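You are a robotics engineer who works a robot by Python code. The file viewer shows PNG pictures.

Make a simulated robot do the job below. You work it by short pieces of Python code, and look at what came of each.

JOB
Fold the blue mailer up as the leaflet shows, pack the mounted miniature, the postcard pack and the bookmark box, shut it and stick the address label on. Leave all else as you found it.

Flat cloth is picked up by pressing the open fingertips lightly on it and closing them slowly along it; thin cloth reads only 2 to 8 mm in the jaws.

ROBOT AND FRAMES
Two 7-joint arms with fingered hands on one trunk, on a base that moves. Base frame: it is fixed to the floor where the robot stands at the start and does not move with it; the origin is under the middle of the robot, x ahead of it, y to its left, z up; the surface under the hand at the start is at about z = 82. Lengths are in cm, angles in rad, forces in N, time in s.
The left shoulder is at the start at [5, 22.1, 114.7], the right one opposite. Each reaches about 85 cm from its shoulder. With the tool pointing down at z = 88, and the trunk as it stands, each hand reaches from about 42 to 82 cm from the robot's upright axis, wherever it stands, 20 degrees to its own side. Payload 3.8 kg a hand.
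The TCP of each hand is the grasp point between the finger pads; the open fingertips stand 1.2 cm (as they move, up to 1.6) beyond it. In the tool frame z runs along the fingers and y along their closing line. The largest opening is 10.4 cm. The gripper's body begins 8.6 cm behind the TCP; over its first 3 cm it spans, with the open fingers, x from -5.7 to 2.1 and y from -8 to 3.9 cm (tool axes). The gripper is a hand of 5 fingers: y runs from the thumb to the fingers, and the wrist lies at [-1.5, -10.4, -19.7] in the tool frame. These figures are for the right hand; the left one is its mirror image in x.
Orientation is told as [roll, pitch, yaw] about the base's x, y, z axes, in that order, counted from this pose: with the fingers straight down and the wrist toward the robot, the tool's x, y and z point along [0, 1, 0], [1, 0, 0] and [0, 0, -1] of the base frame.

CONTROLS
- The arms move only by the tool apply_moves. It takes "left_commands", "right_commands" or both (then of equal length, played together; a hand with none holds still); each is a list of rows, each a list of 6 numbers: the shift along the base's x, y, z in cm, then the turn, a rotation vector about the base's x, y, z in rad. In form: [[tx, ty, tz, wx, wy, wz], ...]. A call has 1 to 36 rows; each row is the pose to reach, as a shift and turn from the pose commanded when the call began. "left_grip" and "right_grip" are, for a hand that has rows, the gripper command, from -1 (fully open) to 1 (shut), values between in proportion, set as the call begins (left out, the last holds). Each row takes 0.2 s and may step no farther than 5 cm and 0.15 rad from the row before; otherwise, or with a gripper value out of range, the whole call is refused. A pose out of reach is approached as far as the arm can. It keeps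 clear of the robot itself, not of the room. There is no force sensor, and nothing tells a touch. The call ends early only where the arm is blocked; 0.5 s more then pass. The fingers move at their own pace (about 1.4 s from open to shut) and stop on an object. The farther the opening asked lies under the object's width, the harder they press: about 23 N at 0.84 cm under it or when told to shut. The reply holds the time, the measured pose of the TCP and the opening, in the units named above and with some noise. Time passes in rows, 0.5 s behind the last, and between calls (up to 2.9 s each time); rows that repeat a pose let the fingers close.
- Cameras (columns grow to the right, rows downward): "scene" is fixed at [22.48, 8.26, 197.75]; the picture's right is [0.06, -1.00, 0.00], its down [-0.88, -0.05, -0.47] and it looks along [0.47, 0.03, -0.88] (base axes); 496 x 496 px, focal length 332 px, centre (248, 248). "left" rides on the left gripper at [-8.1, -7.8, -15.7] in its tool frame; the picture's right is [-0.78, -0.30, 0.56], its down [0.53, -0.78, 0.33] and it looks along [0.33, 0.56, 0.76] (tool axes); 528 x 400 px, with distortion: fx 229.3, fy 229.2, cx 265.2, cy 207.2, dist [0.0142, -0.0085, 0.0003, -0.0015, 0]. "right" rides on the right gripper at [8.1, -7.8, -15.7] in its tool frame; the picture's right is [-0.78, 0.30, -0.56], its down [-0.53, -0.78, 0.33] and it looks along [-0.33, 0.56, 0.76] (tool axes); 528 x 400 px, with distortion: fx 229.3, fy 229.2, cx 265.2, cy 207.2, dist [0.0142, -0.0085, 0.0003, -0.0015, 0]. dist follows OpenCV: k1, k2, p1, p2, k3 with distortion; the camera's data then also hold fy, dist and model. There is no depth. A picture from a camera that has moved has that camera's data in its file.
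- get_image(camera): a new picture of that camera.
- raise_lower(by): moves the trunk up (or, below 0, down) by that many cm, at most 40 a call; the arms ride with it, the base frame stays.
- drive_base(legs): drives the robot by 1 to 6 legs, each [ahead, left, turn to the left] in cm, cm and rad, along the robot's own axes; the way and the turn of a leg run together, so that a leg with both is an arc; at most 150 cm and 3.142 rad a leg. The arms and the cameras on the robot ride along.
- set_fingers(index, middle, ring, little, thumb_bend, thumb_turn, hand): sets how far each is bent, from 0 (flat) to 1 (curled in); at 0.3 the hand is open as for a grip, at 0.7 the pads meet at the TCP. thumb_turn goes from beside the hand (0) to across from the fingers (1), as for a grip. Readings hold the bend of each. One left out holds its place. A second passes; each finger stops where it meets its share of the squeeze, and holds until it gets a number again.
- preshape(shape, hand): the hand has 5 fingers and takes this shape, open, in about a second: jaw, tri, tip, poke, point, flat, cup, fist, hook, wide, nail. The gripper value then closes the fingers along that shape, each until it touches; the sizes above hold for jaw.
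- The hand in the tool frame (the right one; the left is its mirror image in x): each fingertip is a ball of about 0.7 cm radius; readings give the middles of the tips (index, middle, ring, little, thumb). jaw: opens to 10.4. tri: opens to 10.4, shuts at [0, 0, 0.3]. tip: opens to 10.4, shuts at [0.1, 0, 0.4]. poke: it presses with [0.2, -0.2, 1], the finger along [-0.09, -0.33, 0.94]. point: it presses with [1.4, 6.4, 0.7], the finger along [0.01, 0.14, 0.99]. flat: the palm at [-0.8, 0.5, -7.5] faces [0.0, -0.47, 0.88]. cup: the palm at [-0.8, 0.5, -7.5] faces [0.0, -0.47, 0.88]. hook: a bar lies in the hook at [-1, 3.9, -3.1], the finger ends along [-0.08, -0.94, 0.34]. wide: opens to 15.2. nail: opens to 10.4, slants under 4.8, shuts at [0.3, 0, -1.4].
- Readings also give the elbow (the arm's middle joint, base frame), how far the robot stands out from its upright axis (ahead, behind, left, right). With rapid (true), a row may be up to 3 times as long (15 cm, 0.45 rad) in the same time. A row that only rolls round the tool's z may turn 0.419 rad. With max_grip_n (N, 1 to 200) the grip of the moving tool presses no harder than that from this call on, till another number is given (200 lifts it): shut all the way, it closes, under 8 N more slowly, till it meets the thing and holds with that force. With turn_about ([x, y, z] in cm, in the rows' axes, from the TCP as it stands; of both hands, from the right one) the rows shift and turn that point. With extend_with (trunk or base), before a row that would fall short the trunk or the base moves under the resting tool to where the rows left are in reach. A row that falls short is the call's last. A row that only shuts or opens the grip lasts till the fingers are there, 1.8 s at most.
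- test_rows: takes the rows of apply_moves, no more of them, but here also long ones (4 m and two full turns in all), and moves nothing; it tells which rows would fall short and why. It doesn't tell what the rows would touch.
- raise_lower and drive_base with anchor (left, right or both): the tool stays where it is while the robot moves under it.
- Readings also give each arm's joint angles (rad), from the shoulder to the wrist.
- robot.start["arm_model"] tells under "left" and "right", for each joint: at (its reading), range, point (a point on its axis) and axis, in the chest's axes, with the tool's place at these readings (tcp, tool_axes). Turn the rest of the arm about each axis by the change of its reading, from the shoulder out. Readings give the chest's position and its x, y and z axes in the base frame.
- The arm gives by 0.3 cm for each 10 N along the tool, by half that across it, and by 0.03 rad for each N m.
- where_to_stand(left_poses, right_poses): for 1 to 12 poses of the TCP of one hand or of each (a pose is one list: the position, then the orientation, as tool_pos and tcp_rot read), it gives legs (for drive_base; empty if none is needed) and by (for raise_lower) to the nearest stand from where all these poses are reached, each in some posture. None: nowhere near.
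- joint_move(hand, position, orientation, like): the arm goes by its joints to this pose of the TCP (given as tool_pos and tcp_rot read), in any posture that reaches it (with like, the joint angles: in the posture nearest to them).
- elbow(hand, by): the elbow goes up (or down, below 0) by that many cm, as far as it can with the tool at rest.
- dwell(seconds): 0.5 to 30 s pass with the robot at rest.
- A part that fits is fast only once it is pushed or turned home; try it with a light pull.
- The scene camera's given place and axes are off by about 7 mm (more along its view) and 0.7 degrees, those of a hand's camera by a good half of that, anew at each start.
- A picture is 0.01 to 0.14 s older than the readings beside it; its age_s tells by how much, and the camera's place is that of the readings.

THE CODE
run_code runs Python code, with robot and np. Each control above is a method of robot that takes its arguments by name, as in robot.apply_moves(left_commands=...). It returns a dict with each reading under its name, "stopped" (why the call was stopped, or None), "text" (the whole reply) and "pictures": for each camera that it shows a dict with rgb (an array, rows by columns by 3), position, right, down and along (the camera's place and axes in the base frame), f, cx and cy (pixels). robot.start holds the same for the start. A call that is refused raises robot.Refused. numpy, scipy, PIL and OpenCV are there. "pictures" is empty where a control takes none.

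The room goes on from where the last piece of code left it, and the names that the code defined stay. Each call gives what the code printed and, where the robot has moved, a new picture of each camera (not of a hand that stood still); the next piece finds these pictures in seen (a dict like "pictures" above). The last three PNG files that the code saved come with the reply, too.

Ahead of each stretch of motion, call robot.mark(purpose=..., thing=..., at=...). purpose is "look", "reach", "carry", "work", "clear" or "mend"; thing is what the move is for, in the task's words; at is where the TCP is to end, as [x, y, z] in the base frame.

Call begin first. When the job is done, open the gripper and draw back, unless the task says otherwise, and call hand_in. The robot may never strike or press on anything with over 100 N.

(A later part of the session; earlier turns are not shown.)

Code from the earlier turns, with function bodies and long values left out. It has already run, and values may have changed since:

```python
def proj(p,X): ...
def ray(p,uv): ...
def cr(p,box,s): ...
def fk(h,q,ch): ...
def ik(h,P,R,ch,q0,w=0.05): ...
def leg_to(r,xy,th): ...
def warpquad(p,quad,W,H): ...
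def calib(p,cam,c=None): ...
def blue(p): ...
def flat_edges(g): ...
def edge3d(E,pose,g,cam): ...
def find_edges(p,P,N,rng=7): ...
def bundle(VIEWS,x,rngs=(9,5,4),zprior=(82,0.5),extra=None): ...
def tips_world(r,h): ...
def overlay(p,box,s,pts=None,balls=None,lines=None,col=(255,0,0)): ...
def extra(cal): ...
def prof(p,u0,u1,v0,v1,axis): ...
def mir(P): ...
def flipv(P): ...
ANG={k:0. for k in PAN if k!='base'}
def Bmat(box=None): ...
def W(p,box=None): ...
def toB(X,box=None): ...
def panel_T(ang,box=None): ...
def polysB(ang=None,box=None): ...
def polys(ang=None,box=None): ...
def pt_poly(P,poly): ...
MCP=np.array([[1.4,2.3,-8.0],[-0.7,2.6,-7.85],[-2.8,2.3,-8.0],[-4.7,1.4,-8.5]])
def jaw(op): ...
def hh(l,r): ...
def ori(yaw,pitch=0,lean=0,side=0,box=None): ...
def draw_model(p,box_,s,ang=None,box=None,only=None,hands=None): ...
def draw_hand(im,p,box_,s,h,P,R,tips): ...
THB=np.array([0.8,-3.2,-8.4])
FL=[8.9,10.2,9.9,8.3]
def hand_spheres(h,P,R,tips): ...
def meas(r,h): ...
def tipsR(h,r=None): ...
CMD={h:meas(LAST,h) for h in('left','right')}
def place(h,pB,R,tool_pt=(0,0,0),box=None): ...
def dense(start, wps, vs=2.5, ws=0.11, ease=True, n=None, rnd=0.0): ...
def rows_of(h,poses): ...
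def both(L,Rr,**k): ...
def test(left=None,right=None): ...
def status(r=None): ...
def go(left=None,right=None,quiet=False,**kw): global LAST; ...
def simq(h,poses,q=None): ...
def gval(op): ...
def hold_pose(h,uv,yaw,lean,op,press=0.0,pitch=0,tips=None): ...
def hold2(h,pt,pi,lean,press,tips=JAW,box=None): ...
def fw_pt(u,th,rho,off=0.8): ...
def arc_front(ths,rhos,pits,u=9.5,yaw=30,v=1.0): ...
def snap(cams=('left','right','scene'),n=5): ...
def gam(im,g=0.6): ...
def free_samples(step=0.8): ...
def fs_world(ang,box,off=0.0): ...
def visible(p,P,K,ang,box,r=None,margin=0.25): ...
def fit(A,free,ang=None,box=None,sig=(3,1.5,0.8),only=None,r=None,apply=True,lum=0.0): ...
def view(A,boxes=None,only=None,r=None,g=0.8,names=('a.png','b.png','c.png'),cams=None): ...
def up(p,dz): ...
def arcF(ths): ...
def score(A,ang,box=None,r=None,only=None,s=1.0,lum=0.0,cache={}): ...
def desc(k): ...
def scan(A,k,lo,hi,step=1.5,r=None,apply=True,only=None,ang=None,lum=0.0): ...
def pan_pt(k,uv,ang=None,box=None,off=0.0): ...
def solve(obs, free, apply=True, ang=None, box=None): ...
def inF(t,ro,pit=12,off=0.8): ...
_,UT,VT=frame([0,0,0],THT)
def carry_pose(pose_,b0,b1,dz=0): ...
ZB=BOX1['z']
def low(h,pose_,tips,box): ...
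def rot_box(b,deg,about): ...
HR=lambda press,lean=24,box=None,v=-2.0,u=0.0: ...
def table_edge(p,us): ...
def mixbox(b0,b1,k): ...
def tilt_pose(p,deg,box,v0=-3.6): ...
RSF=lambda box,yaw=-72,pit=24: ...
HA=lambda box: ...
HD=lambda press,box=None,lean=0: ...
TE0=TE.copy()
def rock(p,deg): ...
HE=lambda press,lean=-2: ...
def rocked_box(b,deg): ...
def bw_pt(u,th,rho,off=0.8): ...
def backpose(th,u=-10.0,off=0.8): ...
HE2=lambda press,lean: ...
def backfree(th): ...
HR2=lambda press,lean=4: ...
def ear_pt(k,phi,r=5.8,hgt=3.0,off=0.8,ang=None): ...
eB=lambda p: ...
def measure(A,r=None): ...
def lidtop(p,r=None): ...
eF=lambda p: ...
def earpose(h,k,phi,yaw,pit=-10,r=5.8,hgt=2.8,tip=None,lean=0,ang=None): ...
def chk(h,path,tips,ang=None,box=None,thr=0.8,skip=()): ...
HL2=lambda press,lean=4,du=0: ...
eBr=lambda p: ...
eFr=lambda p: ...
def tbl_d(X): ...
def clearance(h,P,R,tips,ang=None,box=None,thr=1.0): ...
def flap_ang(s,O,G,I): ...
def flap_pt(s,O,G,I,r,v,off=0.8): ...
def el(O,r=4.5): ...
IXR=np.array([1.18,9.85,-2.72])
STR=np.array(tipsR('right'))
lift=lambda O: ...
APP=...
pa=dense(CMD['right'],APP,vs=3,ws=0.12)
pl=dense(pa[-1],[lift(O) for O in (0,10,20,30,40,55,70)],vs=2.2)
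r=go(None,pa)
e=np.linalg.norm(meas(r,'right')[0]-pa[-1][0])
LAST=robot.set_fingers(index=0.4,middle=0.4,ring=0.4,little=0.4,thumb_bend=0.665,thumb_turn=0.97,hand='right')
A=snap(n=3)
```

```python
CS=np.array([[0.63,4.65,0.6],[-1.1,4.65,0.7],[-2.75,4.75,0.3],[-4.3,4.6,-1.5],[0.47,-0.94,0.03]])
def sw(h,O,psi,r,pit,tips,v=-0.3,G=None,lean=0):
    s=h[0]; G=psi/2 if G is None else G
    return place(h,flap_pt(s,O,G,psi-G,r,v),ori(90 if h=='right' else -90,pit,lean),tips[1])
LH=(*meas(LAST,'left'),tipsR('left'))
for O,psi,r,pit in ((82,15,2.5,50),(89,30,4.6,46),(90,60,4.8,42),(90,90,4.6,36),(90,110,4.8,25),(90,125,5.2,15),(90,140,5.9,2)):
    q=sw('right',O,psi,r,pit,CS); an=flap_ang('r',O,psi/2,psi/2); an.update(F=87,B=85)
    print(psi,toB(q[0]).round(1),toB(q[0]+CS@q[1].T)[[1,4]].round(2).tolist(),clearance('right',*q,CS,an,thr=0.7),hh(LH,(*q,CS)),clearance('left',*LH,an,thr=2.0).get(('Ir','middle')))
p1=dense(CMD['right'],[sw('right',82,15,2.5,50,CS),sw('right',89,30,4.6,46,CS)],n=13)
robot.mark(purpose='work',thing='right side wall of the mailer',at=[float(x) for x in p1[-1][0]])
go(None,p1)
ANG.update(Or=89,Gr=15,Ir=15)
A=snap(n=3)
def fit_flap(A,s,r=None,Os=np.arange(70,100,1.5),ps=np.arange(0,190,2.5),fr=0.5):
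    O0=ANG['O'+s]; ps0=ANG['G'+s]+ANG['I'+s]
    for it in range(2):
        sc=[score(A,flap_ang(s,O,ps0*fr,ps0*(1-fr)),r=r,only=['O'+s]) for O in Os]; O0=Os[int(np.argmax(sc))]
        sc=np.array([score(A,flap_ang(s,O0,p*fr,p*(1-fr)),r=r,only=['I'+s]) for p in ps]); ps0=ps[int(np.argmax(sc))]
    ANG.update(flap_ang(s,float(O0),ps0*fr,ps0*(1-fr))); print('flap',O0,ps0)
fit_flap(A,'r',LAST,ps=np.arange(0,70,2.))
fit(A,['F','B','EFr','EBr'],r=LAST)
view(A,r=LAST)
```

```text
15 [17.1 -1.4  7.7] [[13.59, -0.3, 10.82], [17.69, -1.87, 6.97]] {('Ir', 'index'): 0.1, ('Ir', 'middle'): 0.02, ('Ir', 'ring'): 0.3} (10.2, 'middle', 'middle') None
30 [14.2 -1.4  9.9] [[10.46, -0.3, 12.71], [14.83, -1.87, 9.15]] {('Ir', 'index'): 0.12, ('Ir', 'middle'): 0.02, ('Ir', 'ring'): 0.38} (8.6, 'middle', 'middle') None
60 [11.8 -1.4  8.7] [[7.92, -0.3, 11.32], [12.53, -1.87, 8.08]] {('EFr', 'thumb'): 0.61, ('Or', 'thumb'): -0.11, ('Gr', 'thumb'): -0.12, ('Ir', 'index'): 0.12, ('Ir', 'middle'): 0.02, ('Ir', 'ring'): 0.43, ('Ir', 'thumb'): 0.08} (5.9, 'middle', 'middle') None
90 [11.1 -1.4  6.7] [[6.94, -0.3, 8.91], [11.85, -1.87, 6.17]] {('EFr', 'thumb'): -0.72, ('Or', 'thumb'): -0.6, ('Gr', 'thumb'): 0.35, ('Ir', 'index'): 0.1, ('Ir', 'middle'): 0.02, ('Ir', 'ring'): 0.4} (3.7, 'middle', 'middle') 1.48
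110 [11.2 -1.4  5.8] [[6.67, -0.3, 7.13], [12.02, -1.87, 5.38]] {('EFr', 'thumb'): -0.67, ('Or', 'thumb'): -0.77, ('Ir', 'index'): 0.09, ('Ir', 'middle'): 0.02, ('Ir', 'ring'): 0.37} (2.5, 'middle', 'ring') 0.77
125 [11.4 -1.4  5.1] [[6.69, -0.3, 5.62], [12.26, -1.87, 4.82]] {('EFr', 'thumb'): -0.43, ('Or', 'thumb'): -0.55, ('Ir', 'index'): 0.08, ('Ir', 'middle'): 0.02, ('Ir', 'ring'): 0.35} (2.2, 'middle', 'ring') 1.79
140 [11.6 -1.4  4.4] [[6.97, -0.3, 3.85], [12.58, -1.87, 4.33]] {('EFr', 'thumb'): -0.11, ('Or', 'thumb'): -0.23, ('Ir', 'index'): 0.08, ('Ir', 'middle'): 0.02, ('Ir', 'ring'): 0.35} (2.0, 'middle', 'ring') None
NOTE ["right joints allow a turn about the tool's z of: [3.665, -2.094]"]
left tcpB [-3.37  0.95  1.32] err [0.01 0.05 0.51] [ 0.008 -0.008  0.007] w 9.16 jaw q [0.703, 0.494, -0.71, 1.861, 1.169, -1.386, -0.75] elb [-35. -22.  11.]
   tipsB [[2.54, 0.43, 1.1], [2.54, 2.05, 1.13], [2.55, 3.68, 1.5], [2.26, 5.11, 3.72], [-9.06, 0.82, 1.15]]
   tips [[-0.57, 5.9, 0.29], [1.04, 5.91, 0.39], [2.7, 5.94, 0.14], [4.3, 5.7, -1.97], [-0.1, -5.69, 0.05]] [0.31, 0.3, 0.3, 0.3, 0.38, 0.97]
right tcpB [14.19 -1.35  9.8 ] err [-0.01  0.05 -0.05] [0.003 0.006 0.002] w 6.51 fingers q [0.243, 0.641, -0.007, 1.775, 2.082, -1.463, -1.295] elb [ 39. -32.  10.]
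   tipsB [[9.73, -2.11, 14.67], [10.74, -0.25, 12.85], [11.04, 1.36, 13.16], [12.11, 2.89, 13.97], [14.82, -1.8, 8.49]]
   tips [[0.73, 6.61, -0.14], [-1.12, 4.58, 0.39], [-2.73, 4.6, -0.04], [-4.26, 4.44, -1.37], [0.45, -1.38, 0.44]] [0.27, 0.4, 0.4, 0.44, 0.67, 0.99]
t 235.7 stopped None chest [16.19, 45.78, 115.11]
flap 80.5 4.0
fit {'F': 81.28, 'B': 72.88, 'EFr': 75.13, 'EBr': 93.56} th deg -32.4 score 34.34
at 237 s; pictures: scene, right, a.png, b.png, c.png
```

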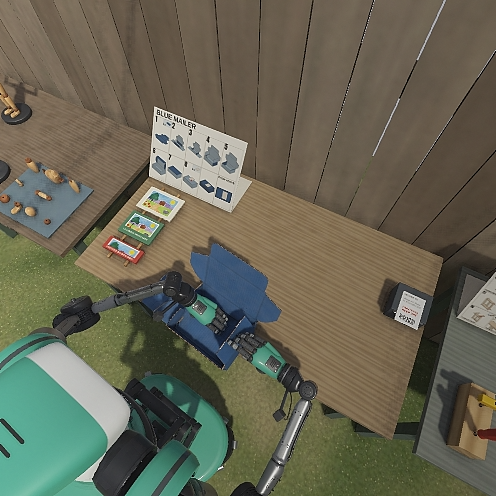

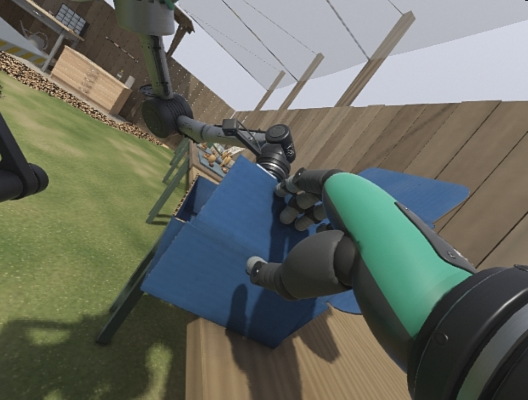

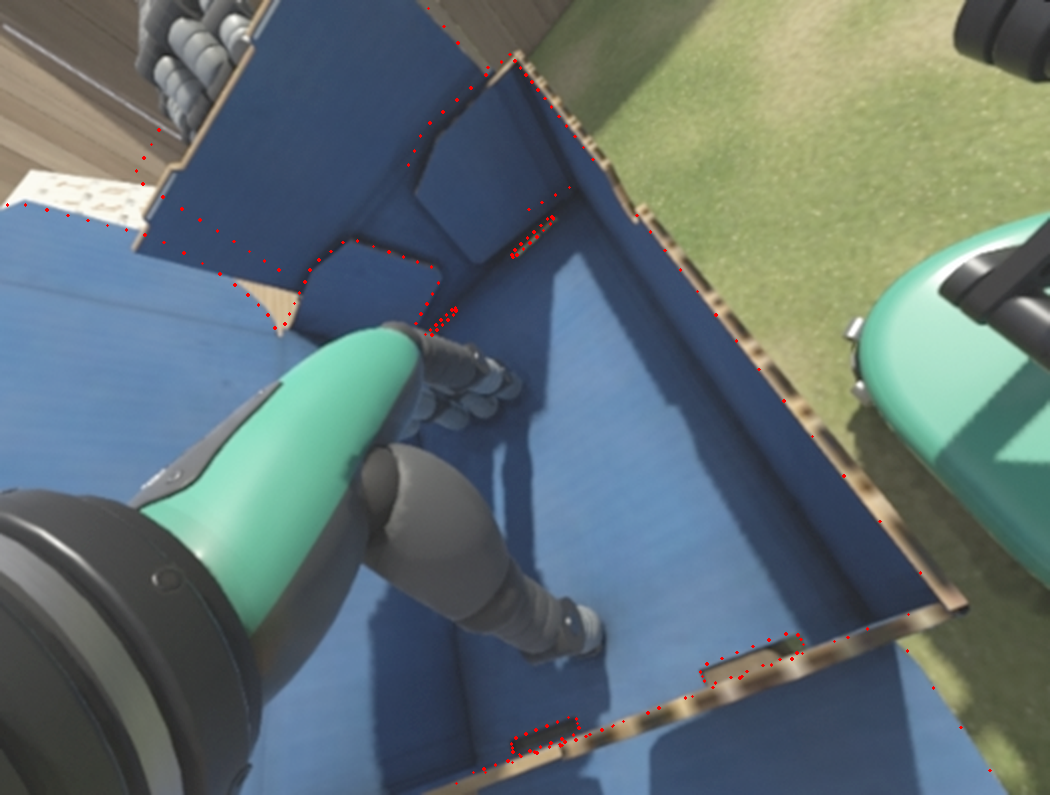

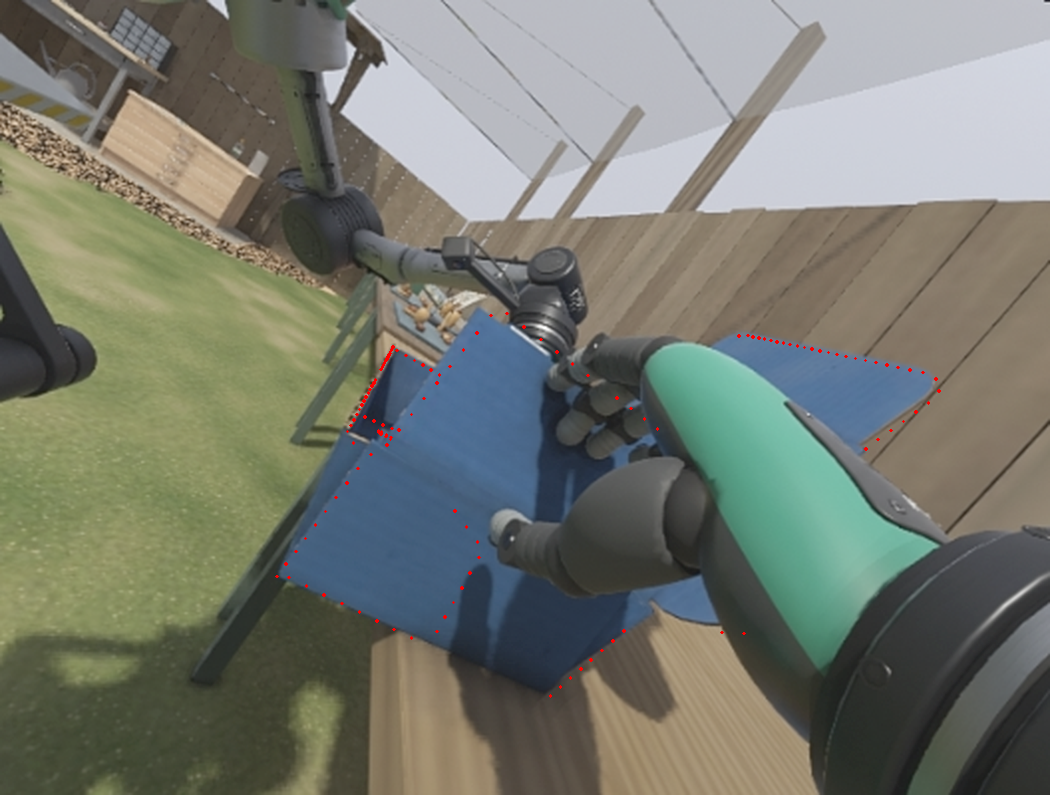

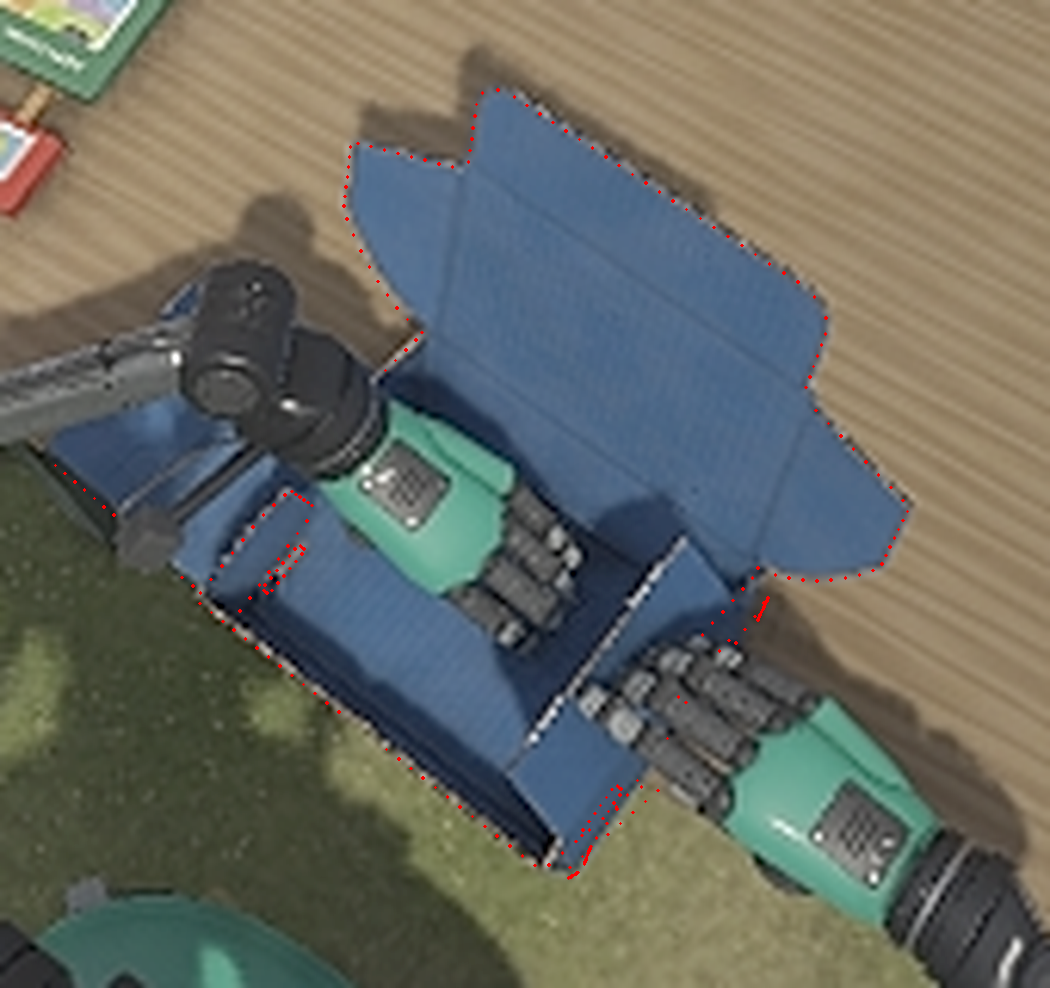

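```python
ANG.update(Or=89,Gr=14,Ir=14,EFr=90,EBr=90)
CS=tipsR('right').copy(); print(CS)
def th_pose(h,uT,wT,pit,tips,v=-1.85,lean=0):
    sg=1 if h=='right' else -1
    return place(h,(sg*uT,v,wT),ori(90*sg,pit,lean),tips[4])
def psi_of(h,q,tips,O=90):
    s=h[0]
    for psi in np.arange(10,190,1.0):
        X=(q[0]+(tips*([-1,1,1] if h=='left' else 1))@q[1].T)[:4]; T=panel_T(flap_ang(s,O,psi/2,psi/2))['I'+s]
        loc=(toB(X)-T[1])@T[0]; ok=(np.abs(loc[:,0])-20.35<7.3)&(np.abs(loc[:,0])-20.35>-0.5)
        if ok.any() and (-loc[ok,2]>0.8).all(): return psi,(np.abs(loc[:,0])-20.35).round(1),(-loc[:,2]).round(1)
for a in ((13.7,8.2,44),(12.95,7.0,38),(12.9,5.8,28),(12.9,4.5,12),(12.9,3.2,0)):
    q=th_pose('right',*a,CS); print(a,toB(q[0]).round(1),psi_of('right',q,CS))
p2=dense(CMD['right'],[th_pose('right',*a,CS) for a in ((13.7,8.2,44),(12.95,7.0,38),(12.9,5.8,28))],vs=0.8,ws=0.06)
l2=dense(CMD['left'],[up(CMD['left'],0.2)],n=3,ease=False)
print(len(p2))
robot.mark(purpose='work',thing='right inner panel of the mailer, rolled over the ears',at=[float(x) for x in p2[-1][0]])
go(l2,p2,left_grip=gval(7.8))
ANG.update(Or=90,Gr=48,Ir=45)
A=snap(n=3)
fit(A,['F','B','L'],r=LAST,only=['F','B','L','T','Wr','Wl','EFl','EBl'])
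view(A,r=LAST)
```

```text
[[ 0.73  6.61 -0.14]
 [-1.12  4.58  0.39]
 [-2.73  4.6  -0.04]
 [-4.26  4.44 -1.37]
 [ 0.45 -1.38  0.44]]
(13.7, 8.2, 44) [13.  -1.4  9.5] (np.float64(40.0), array([6.7, 4.6, 4.7, 4.7]), array([1.2, 0.8, 1.3, 2.6]))
(12.95, 7.0, 38) [12.1 -1.4  8.2] (np.float64(65.0), array([6. , 4.1, 4. , 3.6]), array([1.8, 0.8, 1.3, 2.5]))
(12.9, 5.8, 28) [11.9 -1.4  6.8] (np.float64(94.0), array([5.3, 3.8, 3.6, 2.8]), array([2.3, 0.8, 1.2, 2.2]))
(12.9, 4.5, 12) [11.6 -1.4  5.2] (np.float64(126.0), array([5.7, 4.8, 4.5, 3.4]), array([2.7, 0.8, 1.1, 1.9]))
(12.9, 3.2, 0) [11.5 -1.4  3.6] (np.float64(144.0), array([7.1, 6.3, 6. , 4.8]), array([2.8, 0.9, 1.2, 1.8]))
8
NOTE ["left joints allow a turn about the tool's z of: [2.618, -2.443]", "right joints allow a turn about the tool's z of: [2.443, -2.269]"]
left tcpB [-3.45  0.81  1.36] err [-0.07 -0.08  0.35] [ 0.006 -0.006  0.003] w 8.25 jaw q [0.707, 0.494, -0.71, 1.861, 1.173, -1.393, -0.749] elb [-36. -22.  11.]
   tipsB [[1.26, 0.23, 1.02], [1.15, 1.94, 1.15], [1.15, 3.49, 1.63], [0.9, 4.89, 3.04], [-8.8, 0.8, 1.13]]
   tips [[-0.62, 4.7, 0.38], [1.1, 4.6, 0.37], [2.68, 4.61, 0.01], [4.18, 4.38, -1.3], [-0.02, -5.35, 0.13]] [0.39, 0.4, 0.4, 0.43, 0.38, 0.98]
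right tcpB [11.88 -1.47  7.44] err [-0.01 -0.07  0.6 ] [ 0.01   0.021 -0.002] w 6.37 fingers q [0.321, 0.719, -0.155, 1.899, 1.833, -1.382, -1.134] elb [ 40. -30.  11.]
   tipsB [[6.3, -2.04, 10.78], [7.69, -0.36, 9.34], [7.89, 1.25, 9.74], [8.68, 2.76, 10.84], [12.87, -1.91, 6.37]]
   tips [[0.55, 6.5, -0.2], [-1.12, 4.58, 0.39], [-2.73, 4.6, -0.04], [-4.26, 4.44, -1.37], [0.45, -1.38, 0.44]] [0.28, 0.4, 0.4, 0.44, 0.67, 0.99]
t 239.6 stopped None chest [16.18, 46.0, 115.2]
fit {'F': 81.44, 'B': 75.02, 'L': -0.79} th deg -32.4 score 25.71
at 240 s; pictures: scene, right, left, a.png, b.png, c.png
```

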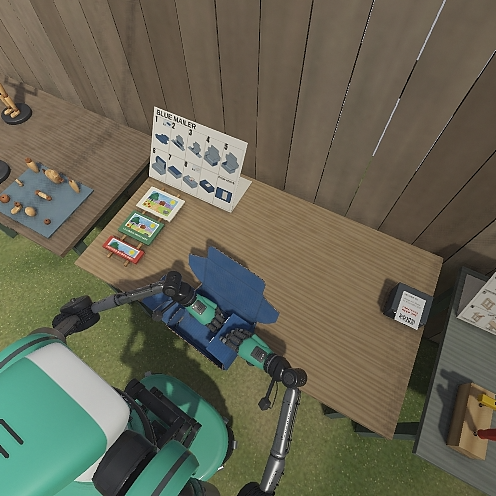

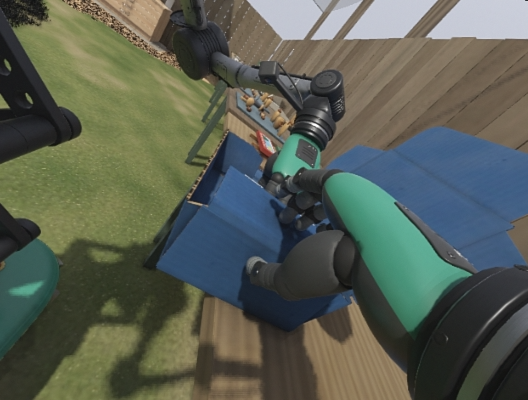

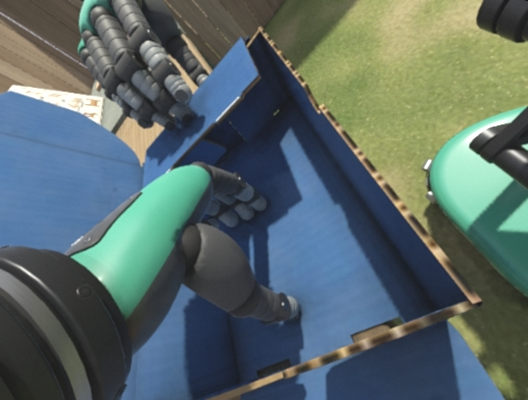

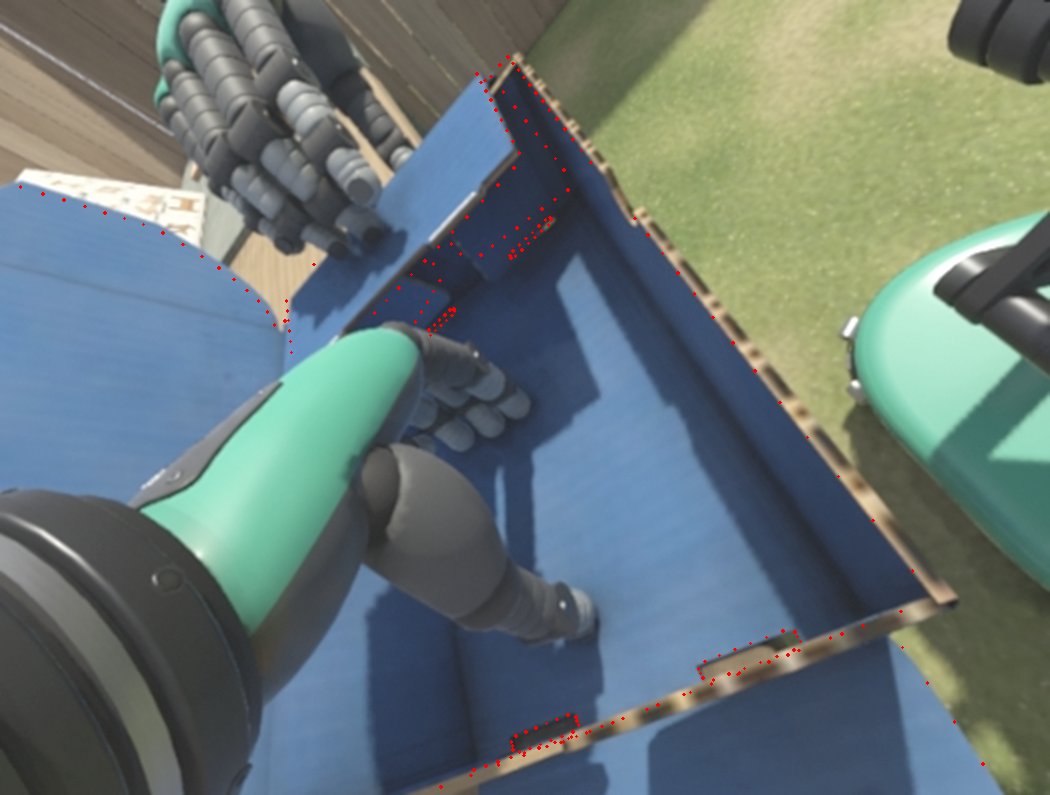

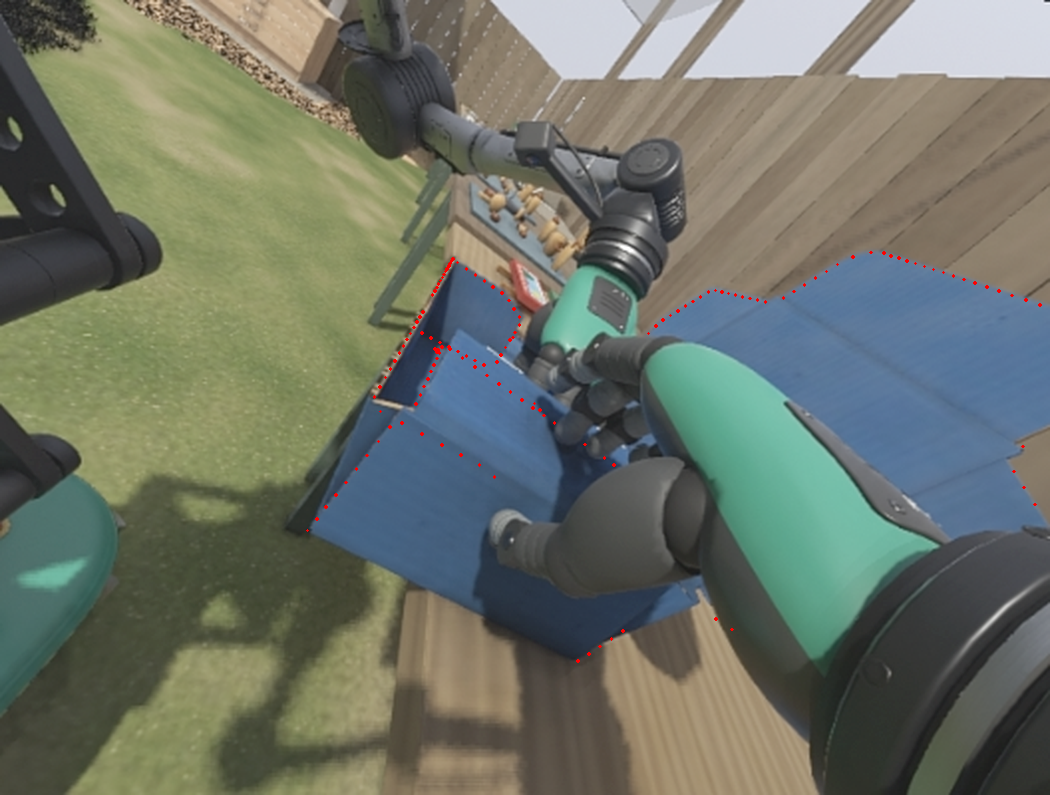

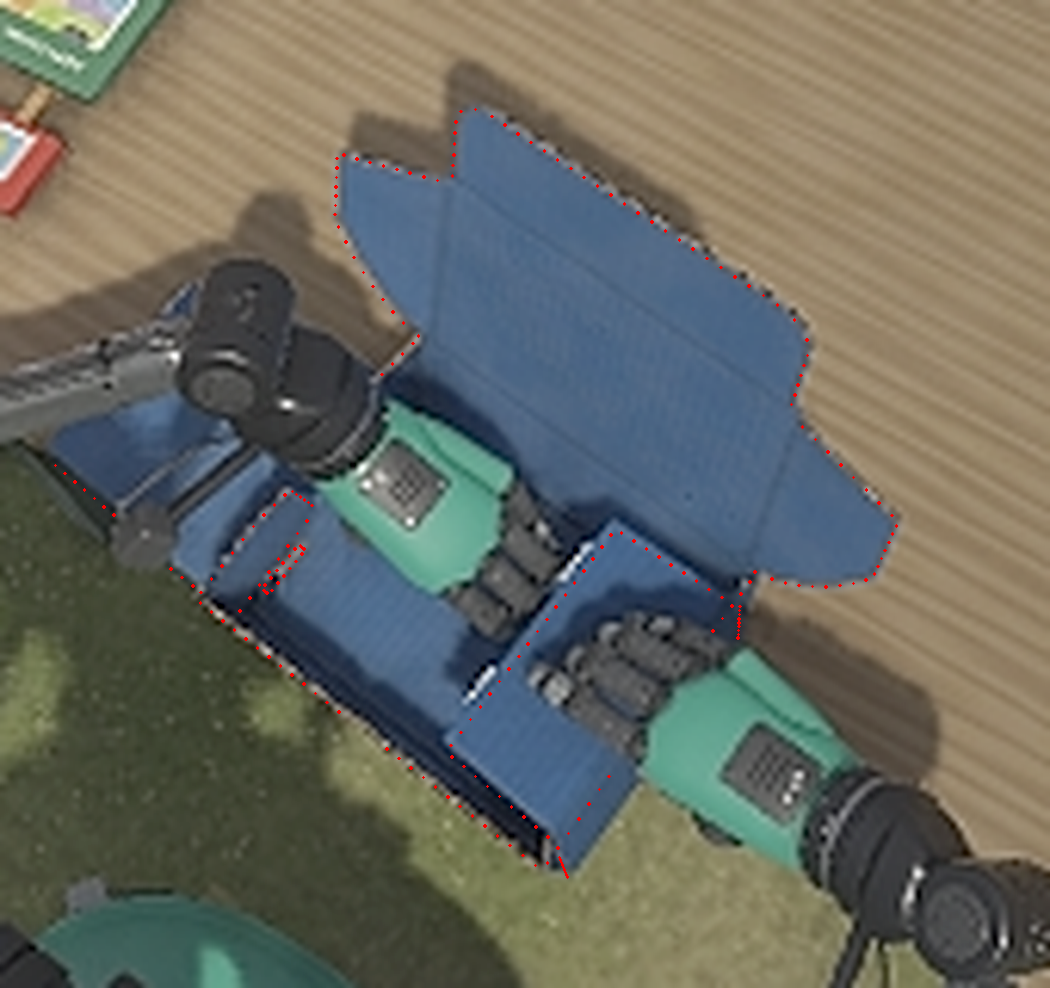

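```python
A=snap(n=8)
gam(cr(A['left'],[130,10,330,190],5.5),0.55).save('a.png')
gam(cr(A['right'],[140,140,380,345],4.6),0.6).save('b.png')
gam(cr(A['scene'],[195,300,275,380],13),0.6).save('c.png')
```

```text
at 240 s; pictures: a.png, b.png, c.png
```

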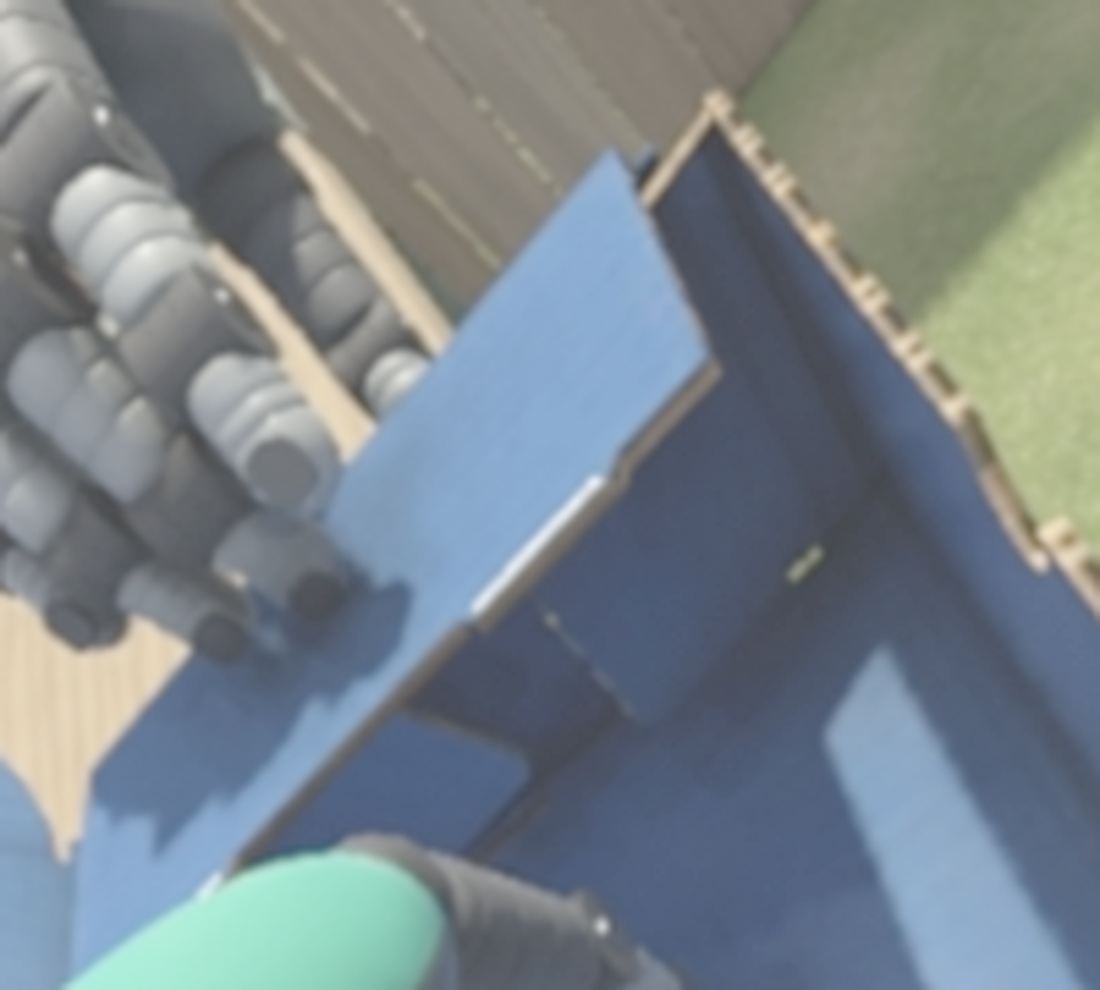

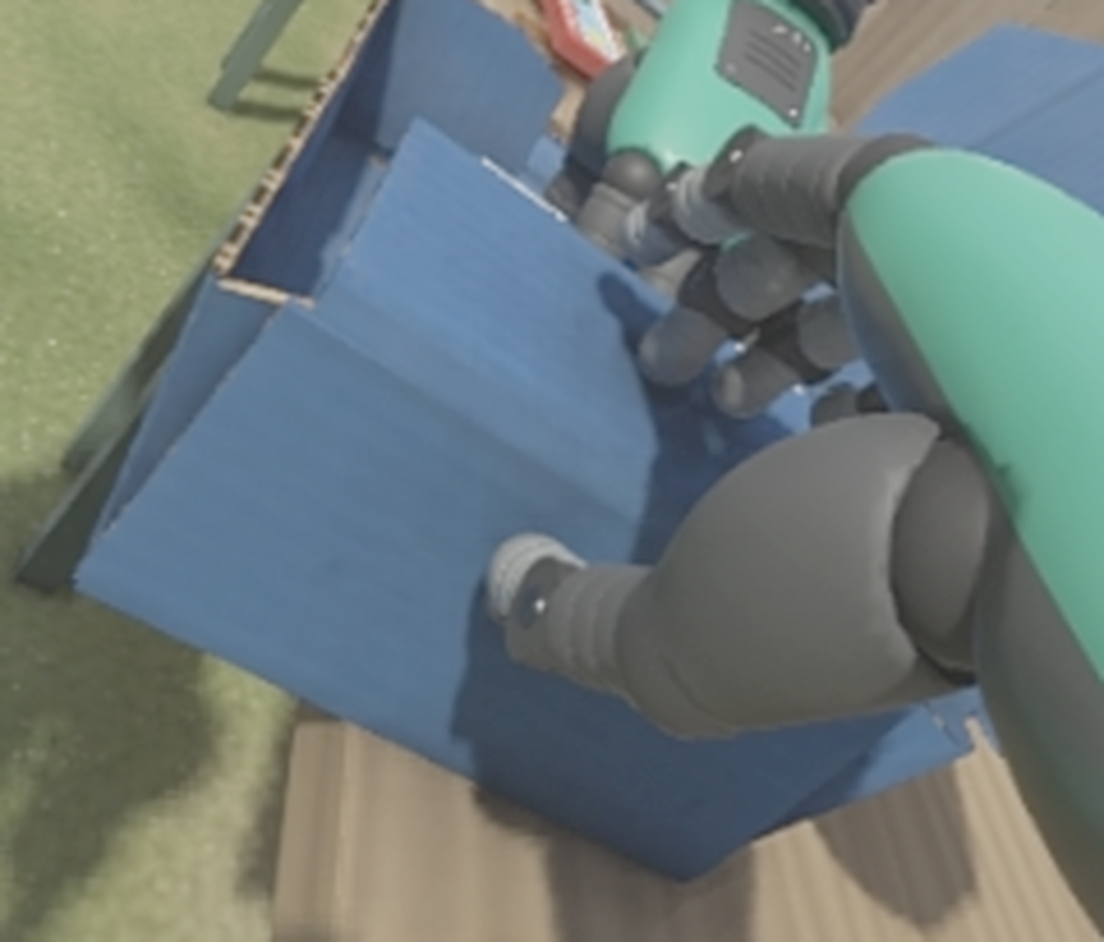

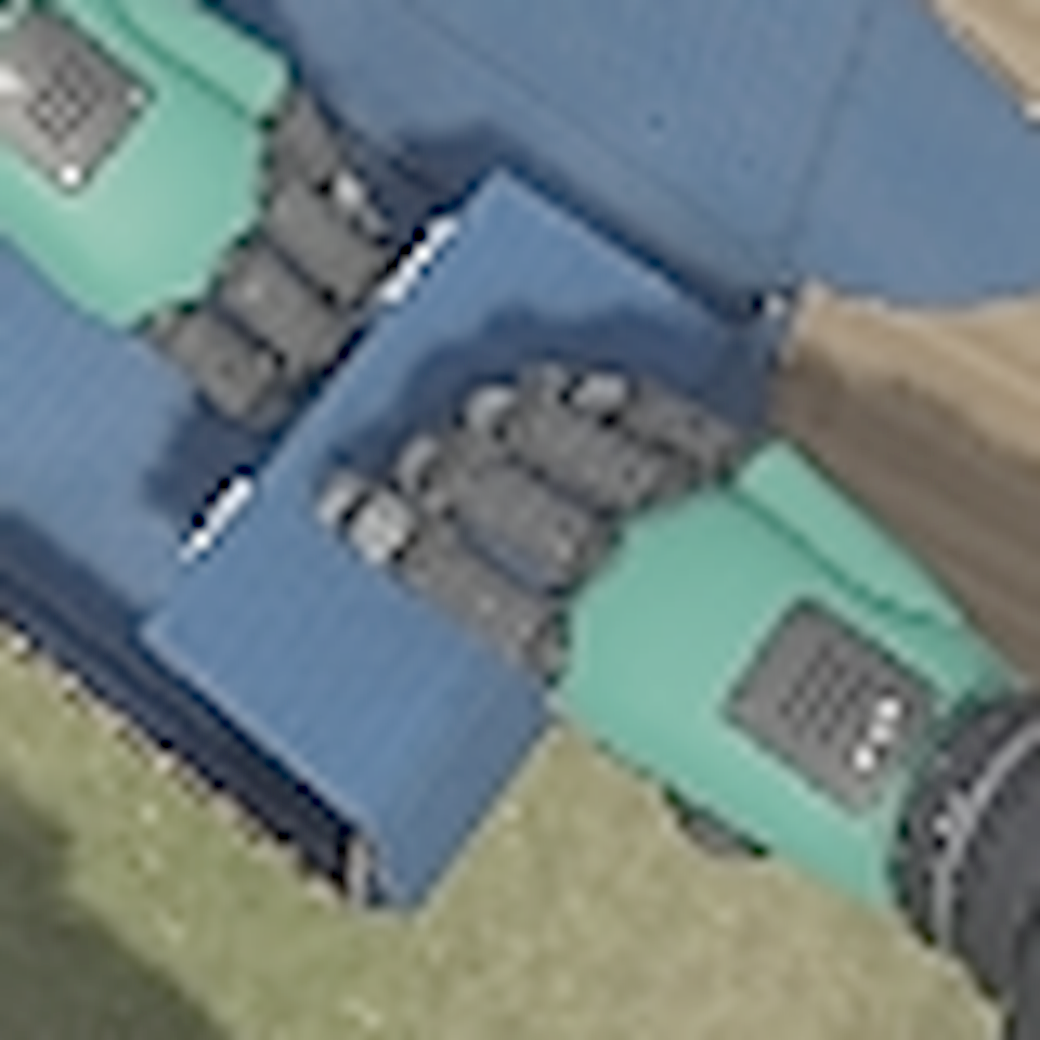

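```python
def tri(obs):
    M=np.zeros((3,3)); b=np.zeros(3)
    for c,uv in obs:
        p=A[c]; d=ray(p,uv); d=np.array(d).reshape(-1)[-3:]; o=np.array(p['position']); Q=np.eye(3)-np.outer(d,d)/(d@d); M+=Q; b+=Q@o
    X=np.linalg.solve(M,b); return toB(X).round(2),[ (proj(A[c],X)[0]-uv).round(1) for c,uv in obs]
L_=lambda x,y:('left',np.array([130+x/5.5-.5,10+y/5.5-.5])); R_=lambda x,y:('right',np.array([140+x/4.6-.5,140+y/4.6-.5])); S_=lambda x,y:('scene',np.array([195+x/13-.5,300+y/13-.5]))
print('I free front corner',tri([L_(708,352),R_(415,117),S_(143,632)]))
print('I hinge front corner',tri([L_(613,148),R_(322,280)]))
print('O top front corner',tri([L_(652,155),R_(287,303)]))
print('F top corner',tri([L_(713,98),R_(218,275)]))
```

```text
I free front corner (array([ 3.84, -7.07,  8.58]), [array([-4. ,  0.9]), array([-0.8,  1.2]), array([-0.7,  0.4])])
I hinge front corner (array([10.83, -7.56,  8.09]), [array([-0.5,  0.4]), array([-0.6, -0.3])])
O top front corner (array([11.09, -7.87,  7.5 ]), [array([-1. ,  0.9]), array([-1.3, -0.6])])
F top corner (array([11.17, -9.04,  7.32]), [array([-1.1,  1.2]), array([-1.5, -0.9])])
at 240 s; pictures: none, as the robot has not moved
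```

```python
LH=(*meas(LAST,'left'),tipsR('left'))
p3=dense(CMD['right'],[th_pose('right',*a,CS) for a in ((12.95,4.4,13),(12.95,3.2,1))],vs=0.7,ws=0.06)
print(len(p3),min(hh(LH,(*q,CS)) for q in p3),chk('right',p3,CS,dict(ANG,B=88,F=88,Gr=70,Ir=70),thr=1.0,skip=('Ir','Or','Gr')))
robot.mark(purpose='work',thing='right inner panel of the mailer, rolled over the ears',at=[float(x) for x in p3[-1][0]])
go(None,p3)
ANG.update(Or=90,Gr=70,Ir=70)
A=snap(n=5)
scan(A,'B',70,95,r=LAST); scan(A,'F',75,95,r=LAST)
fit(A,['F','B','L'],r=LAST,only=['F','B','L','T','Wr','Wl','EFl','EBl'])
view(A,r=LAST,g=0.6,boxes={'left':[100,0,400,250],'right':[100,60,440,360]})
```

```text
10 (2.1, 'middle', 'ring') {('EFr', 'thumb'): (0.41, 0)}
NOTE ["right joints allow a turn about the tool's z of: [2.269, -2.618]", 'stopped in row 8 (right hand): the arm was blocked; the commanded pose is now the measured one']
STOPPED stopped in row 8 (right hand): the arm was blocked; the commanded pose is now the measured one
left tcpB [-3.42  1.    1.6 ] err [-0.04  0.1   0.59] [0.004 0.008 0.005] w 7.6 jaw q [0.721, 0.49, -0.716, 1.861, 1.164, -1.405, -0.738] elb [-36. -22.  11.]
   tipsB [[1.19, 0.44, 1.1], [1.17, 2.08, 1.39], [1.18, 3.69, 1.8], [1.18, 5.22, 3.35], [-7.83, 0.79, 1.28]]
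   tips [[-0.61, 4.61, 0.47], [1.05, 4.6, 0.3], [2.68, 4.61, 0.01], [4.32, 4.62, -1.42], [-0.21, -4.41, 0.28]] [0.4, 0.4, 0.4, 0.4, 0.42, 0.98]
right tcpB [11.32 -0.71  7.76] err [0. 0. 0.] [0. 0. 0.] w 6.37 fingers q [0.438, 0.773, -0.262, 1.993, 1.658, -1.389, -0.972] elb [ 41. -28.  13.]
   tipsB [[5.15, -1.34, 9.81], [7.08, 0.39, 9.15], [6.93, 1.96, 9.26], [7.48, 3.43, 10.56], [12.51, -1.13, 6.91]]
   tips [[0.55, 6.5, -0.2], [-1.16, 4.45, -0.05], [-2.73, 4.6, -0.04], [-4.26, 4.44, -1.37], [0.45, -1.38, 0.44]] [0.28, 0.43, 0.4, 0.44, 0.67, 0.99]
t 241.8 stopped stopped in row 8 (right hand): the arm was blocked; the commanded pose is now the measured one chest [16.22, 45.81, 115.23]
B [(76.0, 0.088), (92.5, 0.021), (85.0, 0.015)]
F [(81.0, 0.059)]
fit {'F': 81.16, 'B': 76.96, 'L': -2.9} th deg -32.4 score 26.1
at 242 s; pictures: scene, right, left, a.png, b.png, c.png
```

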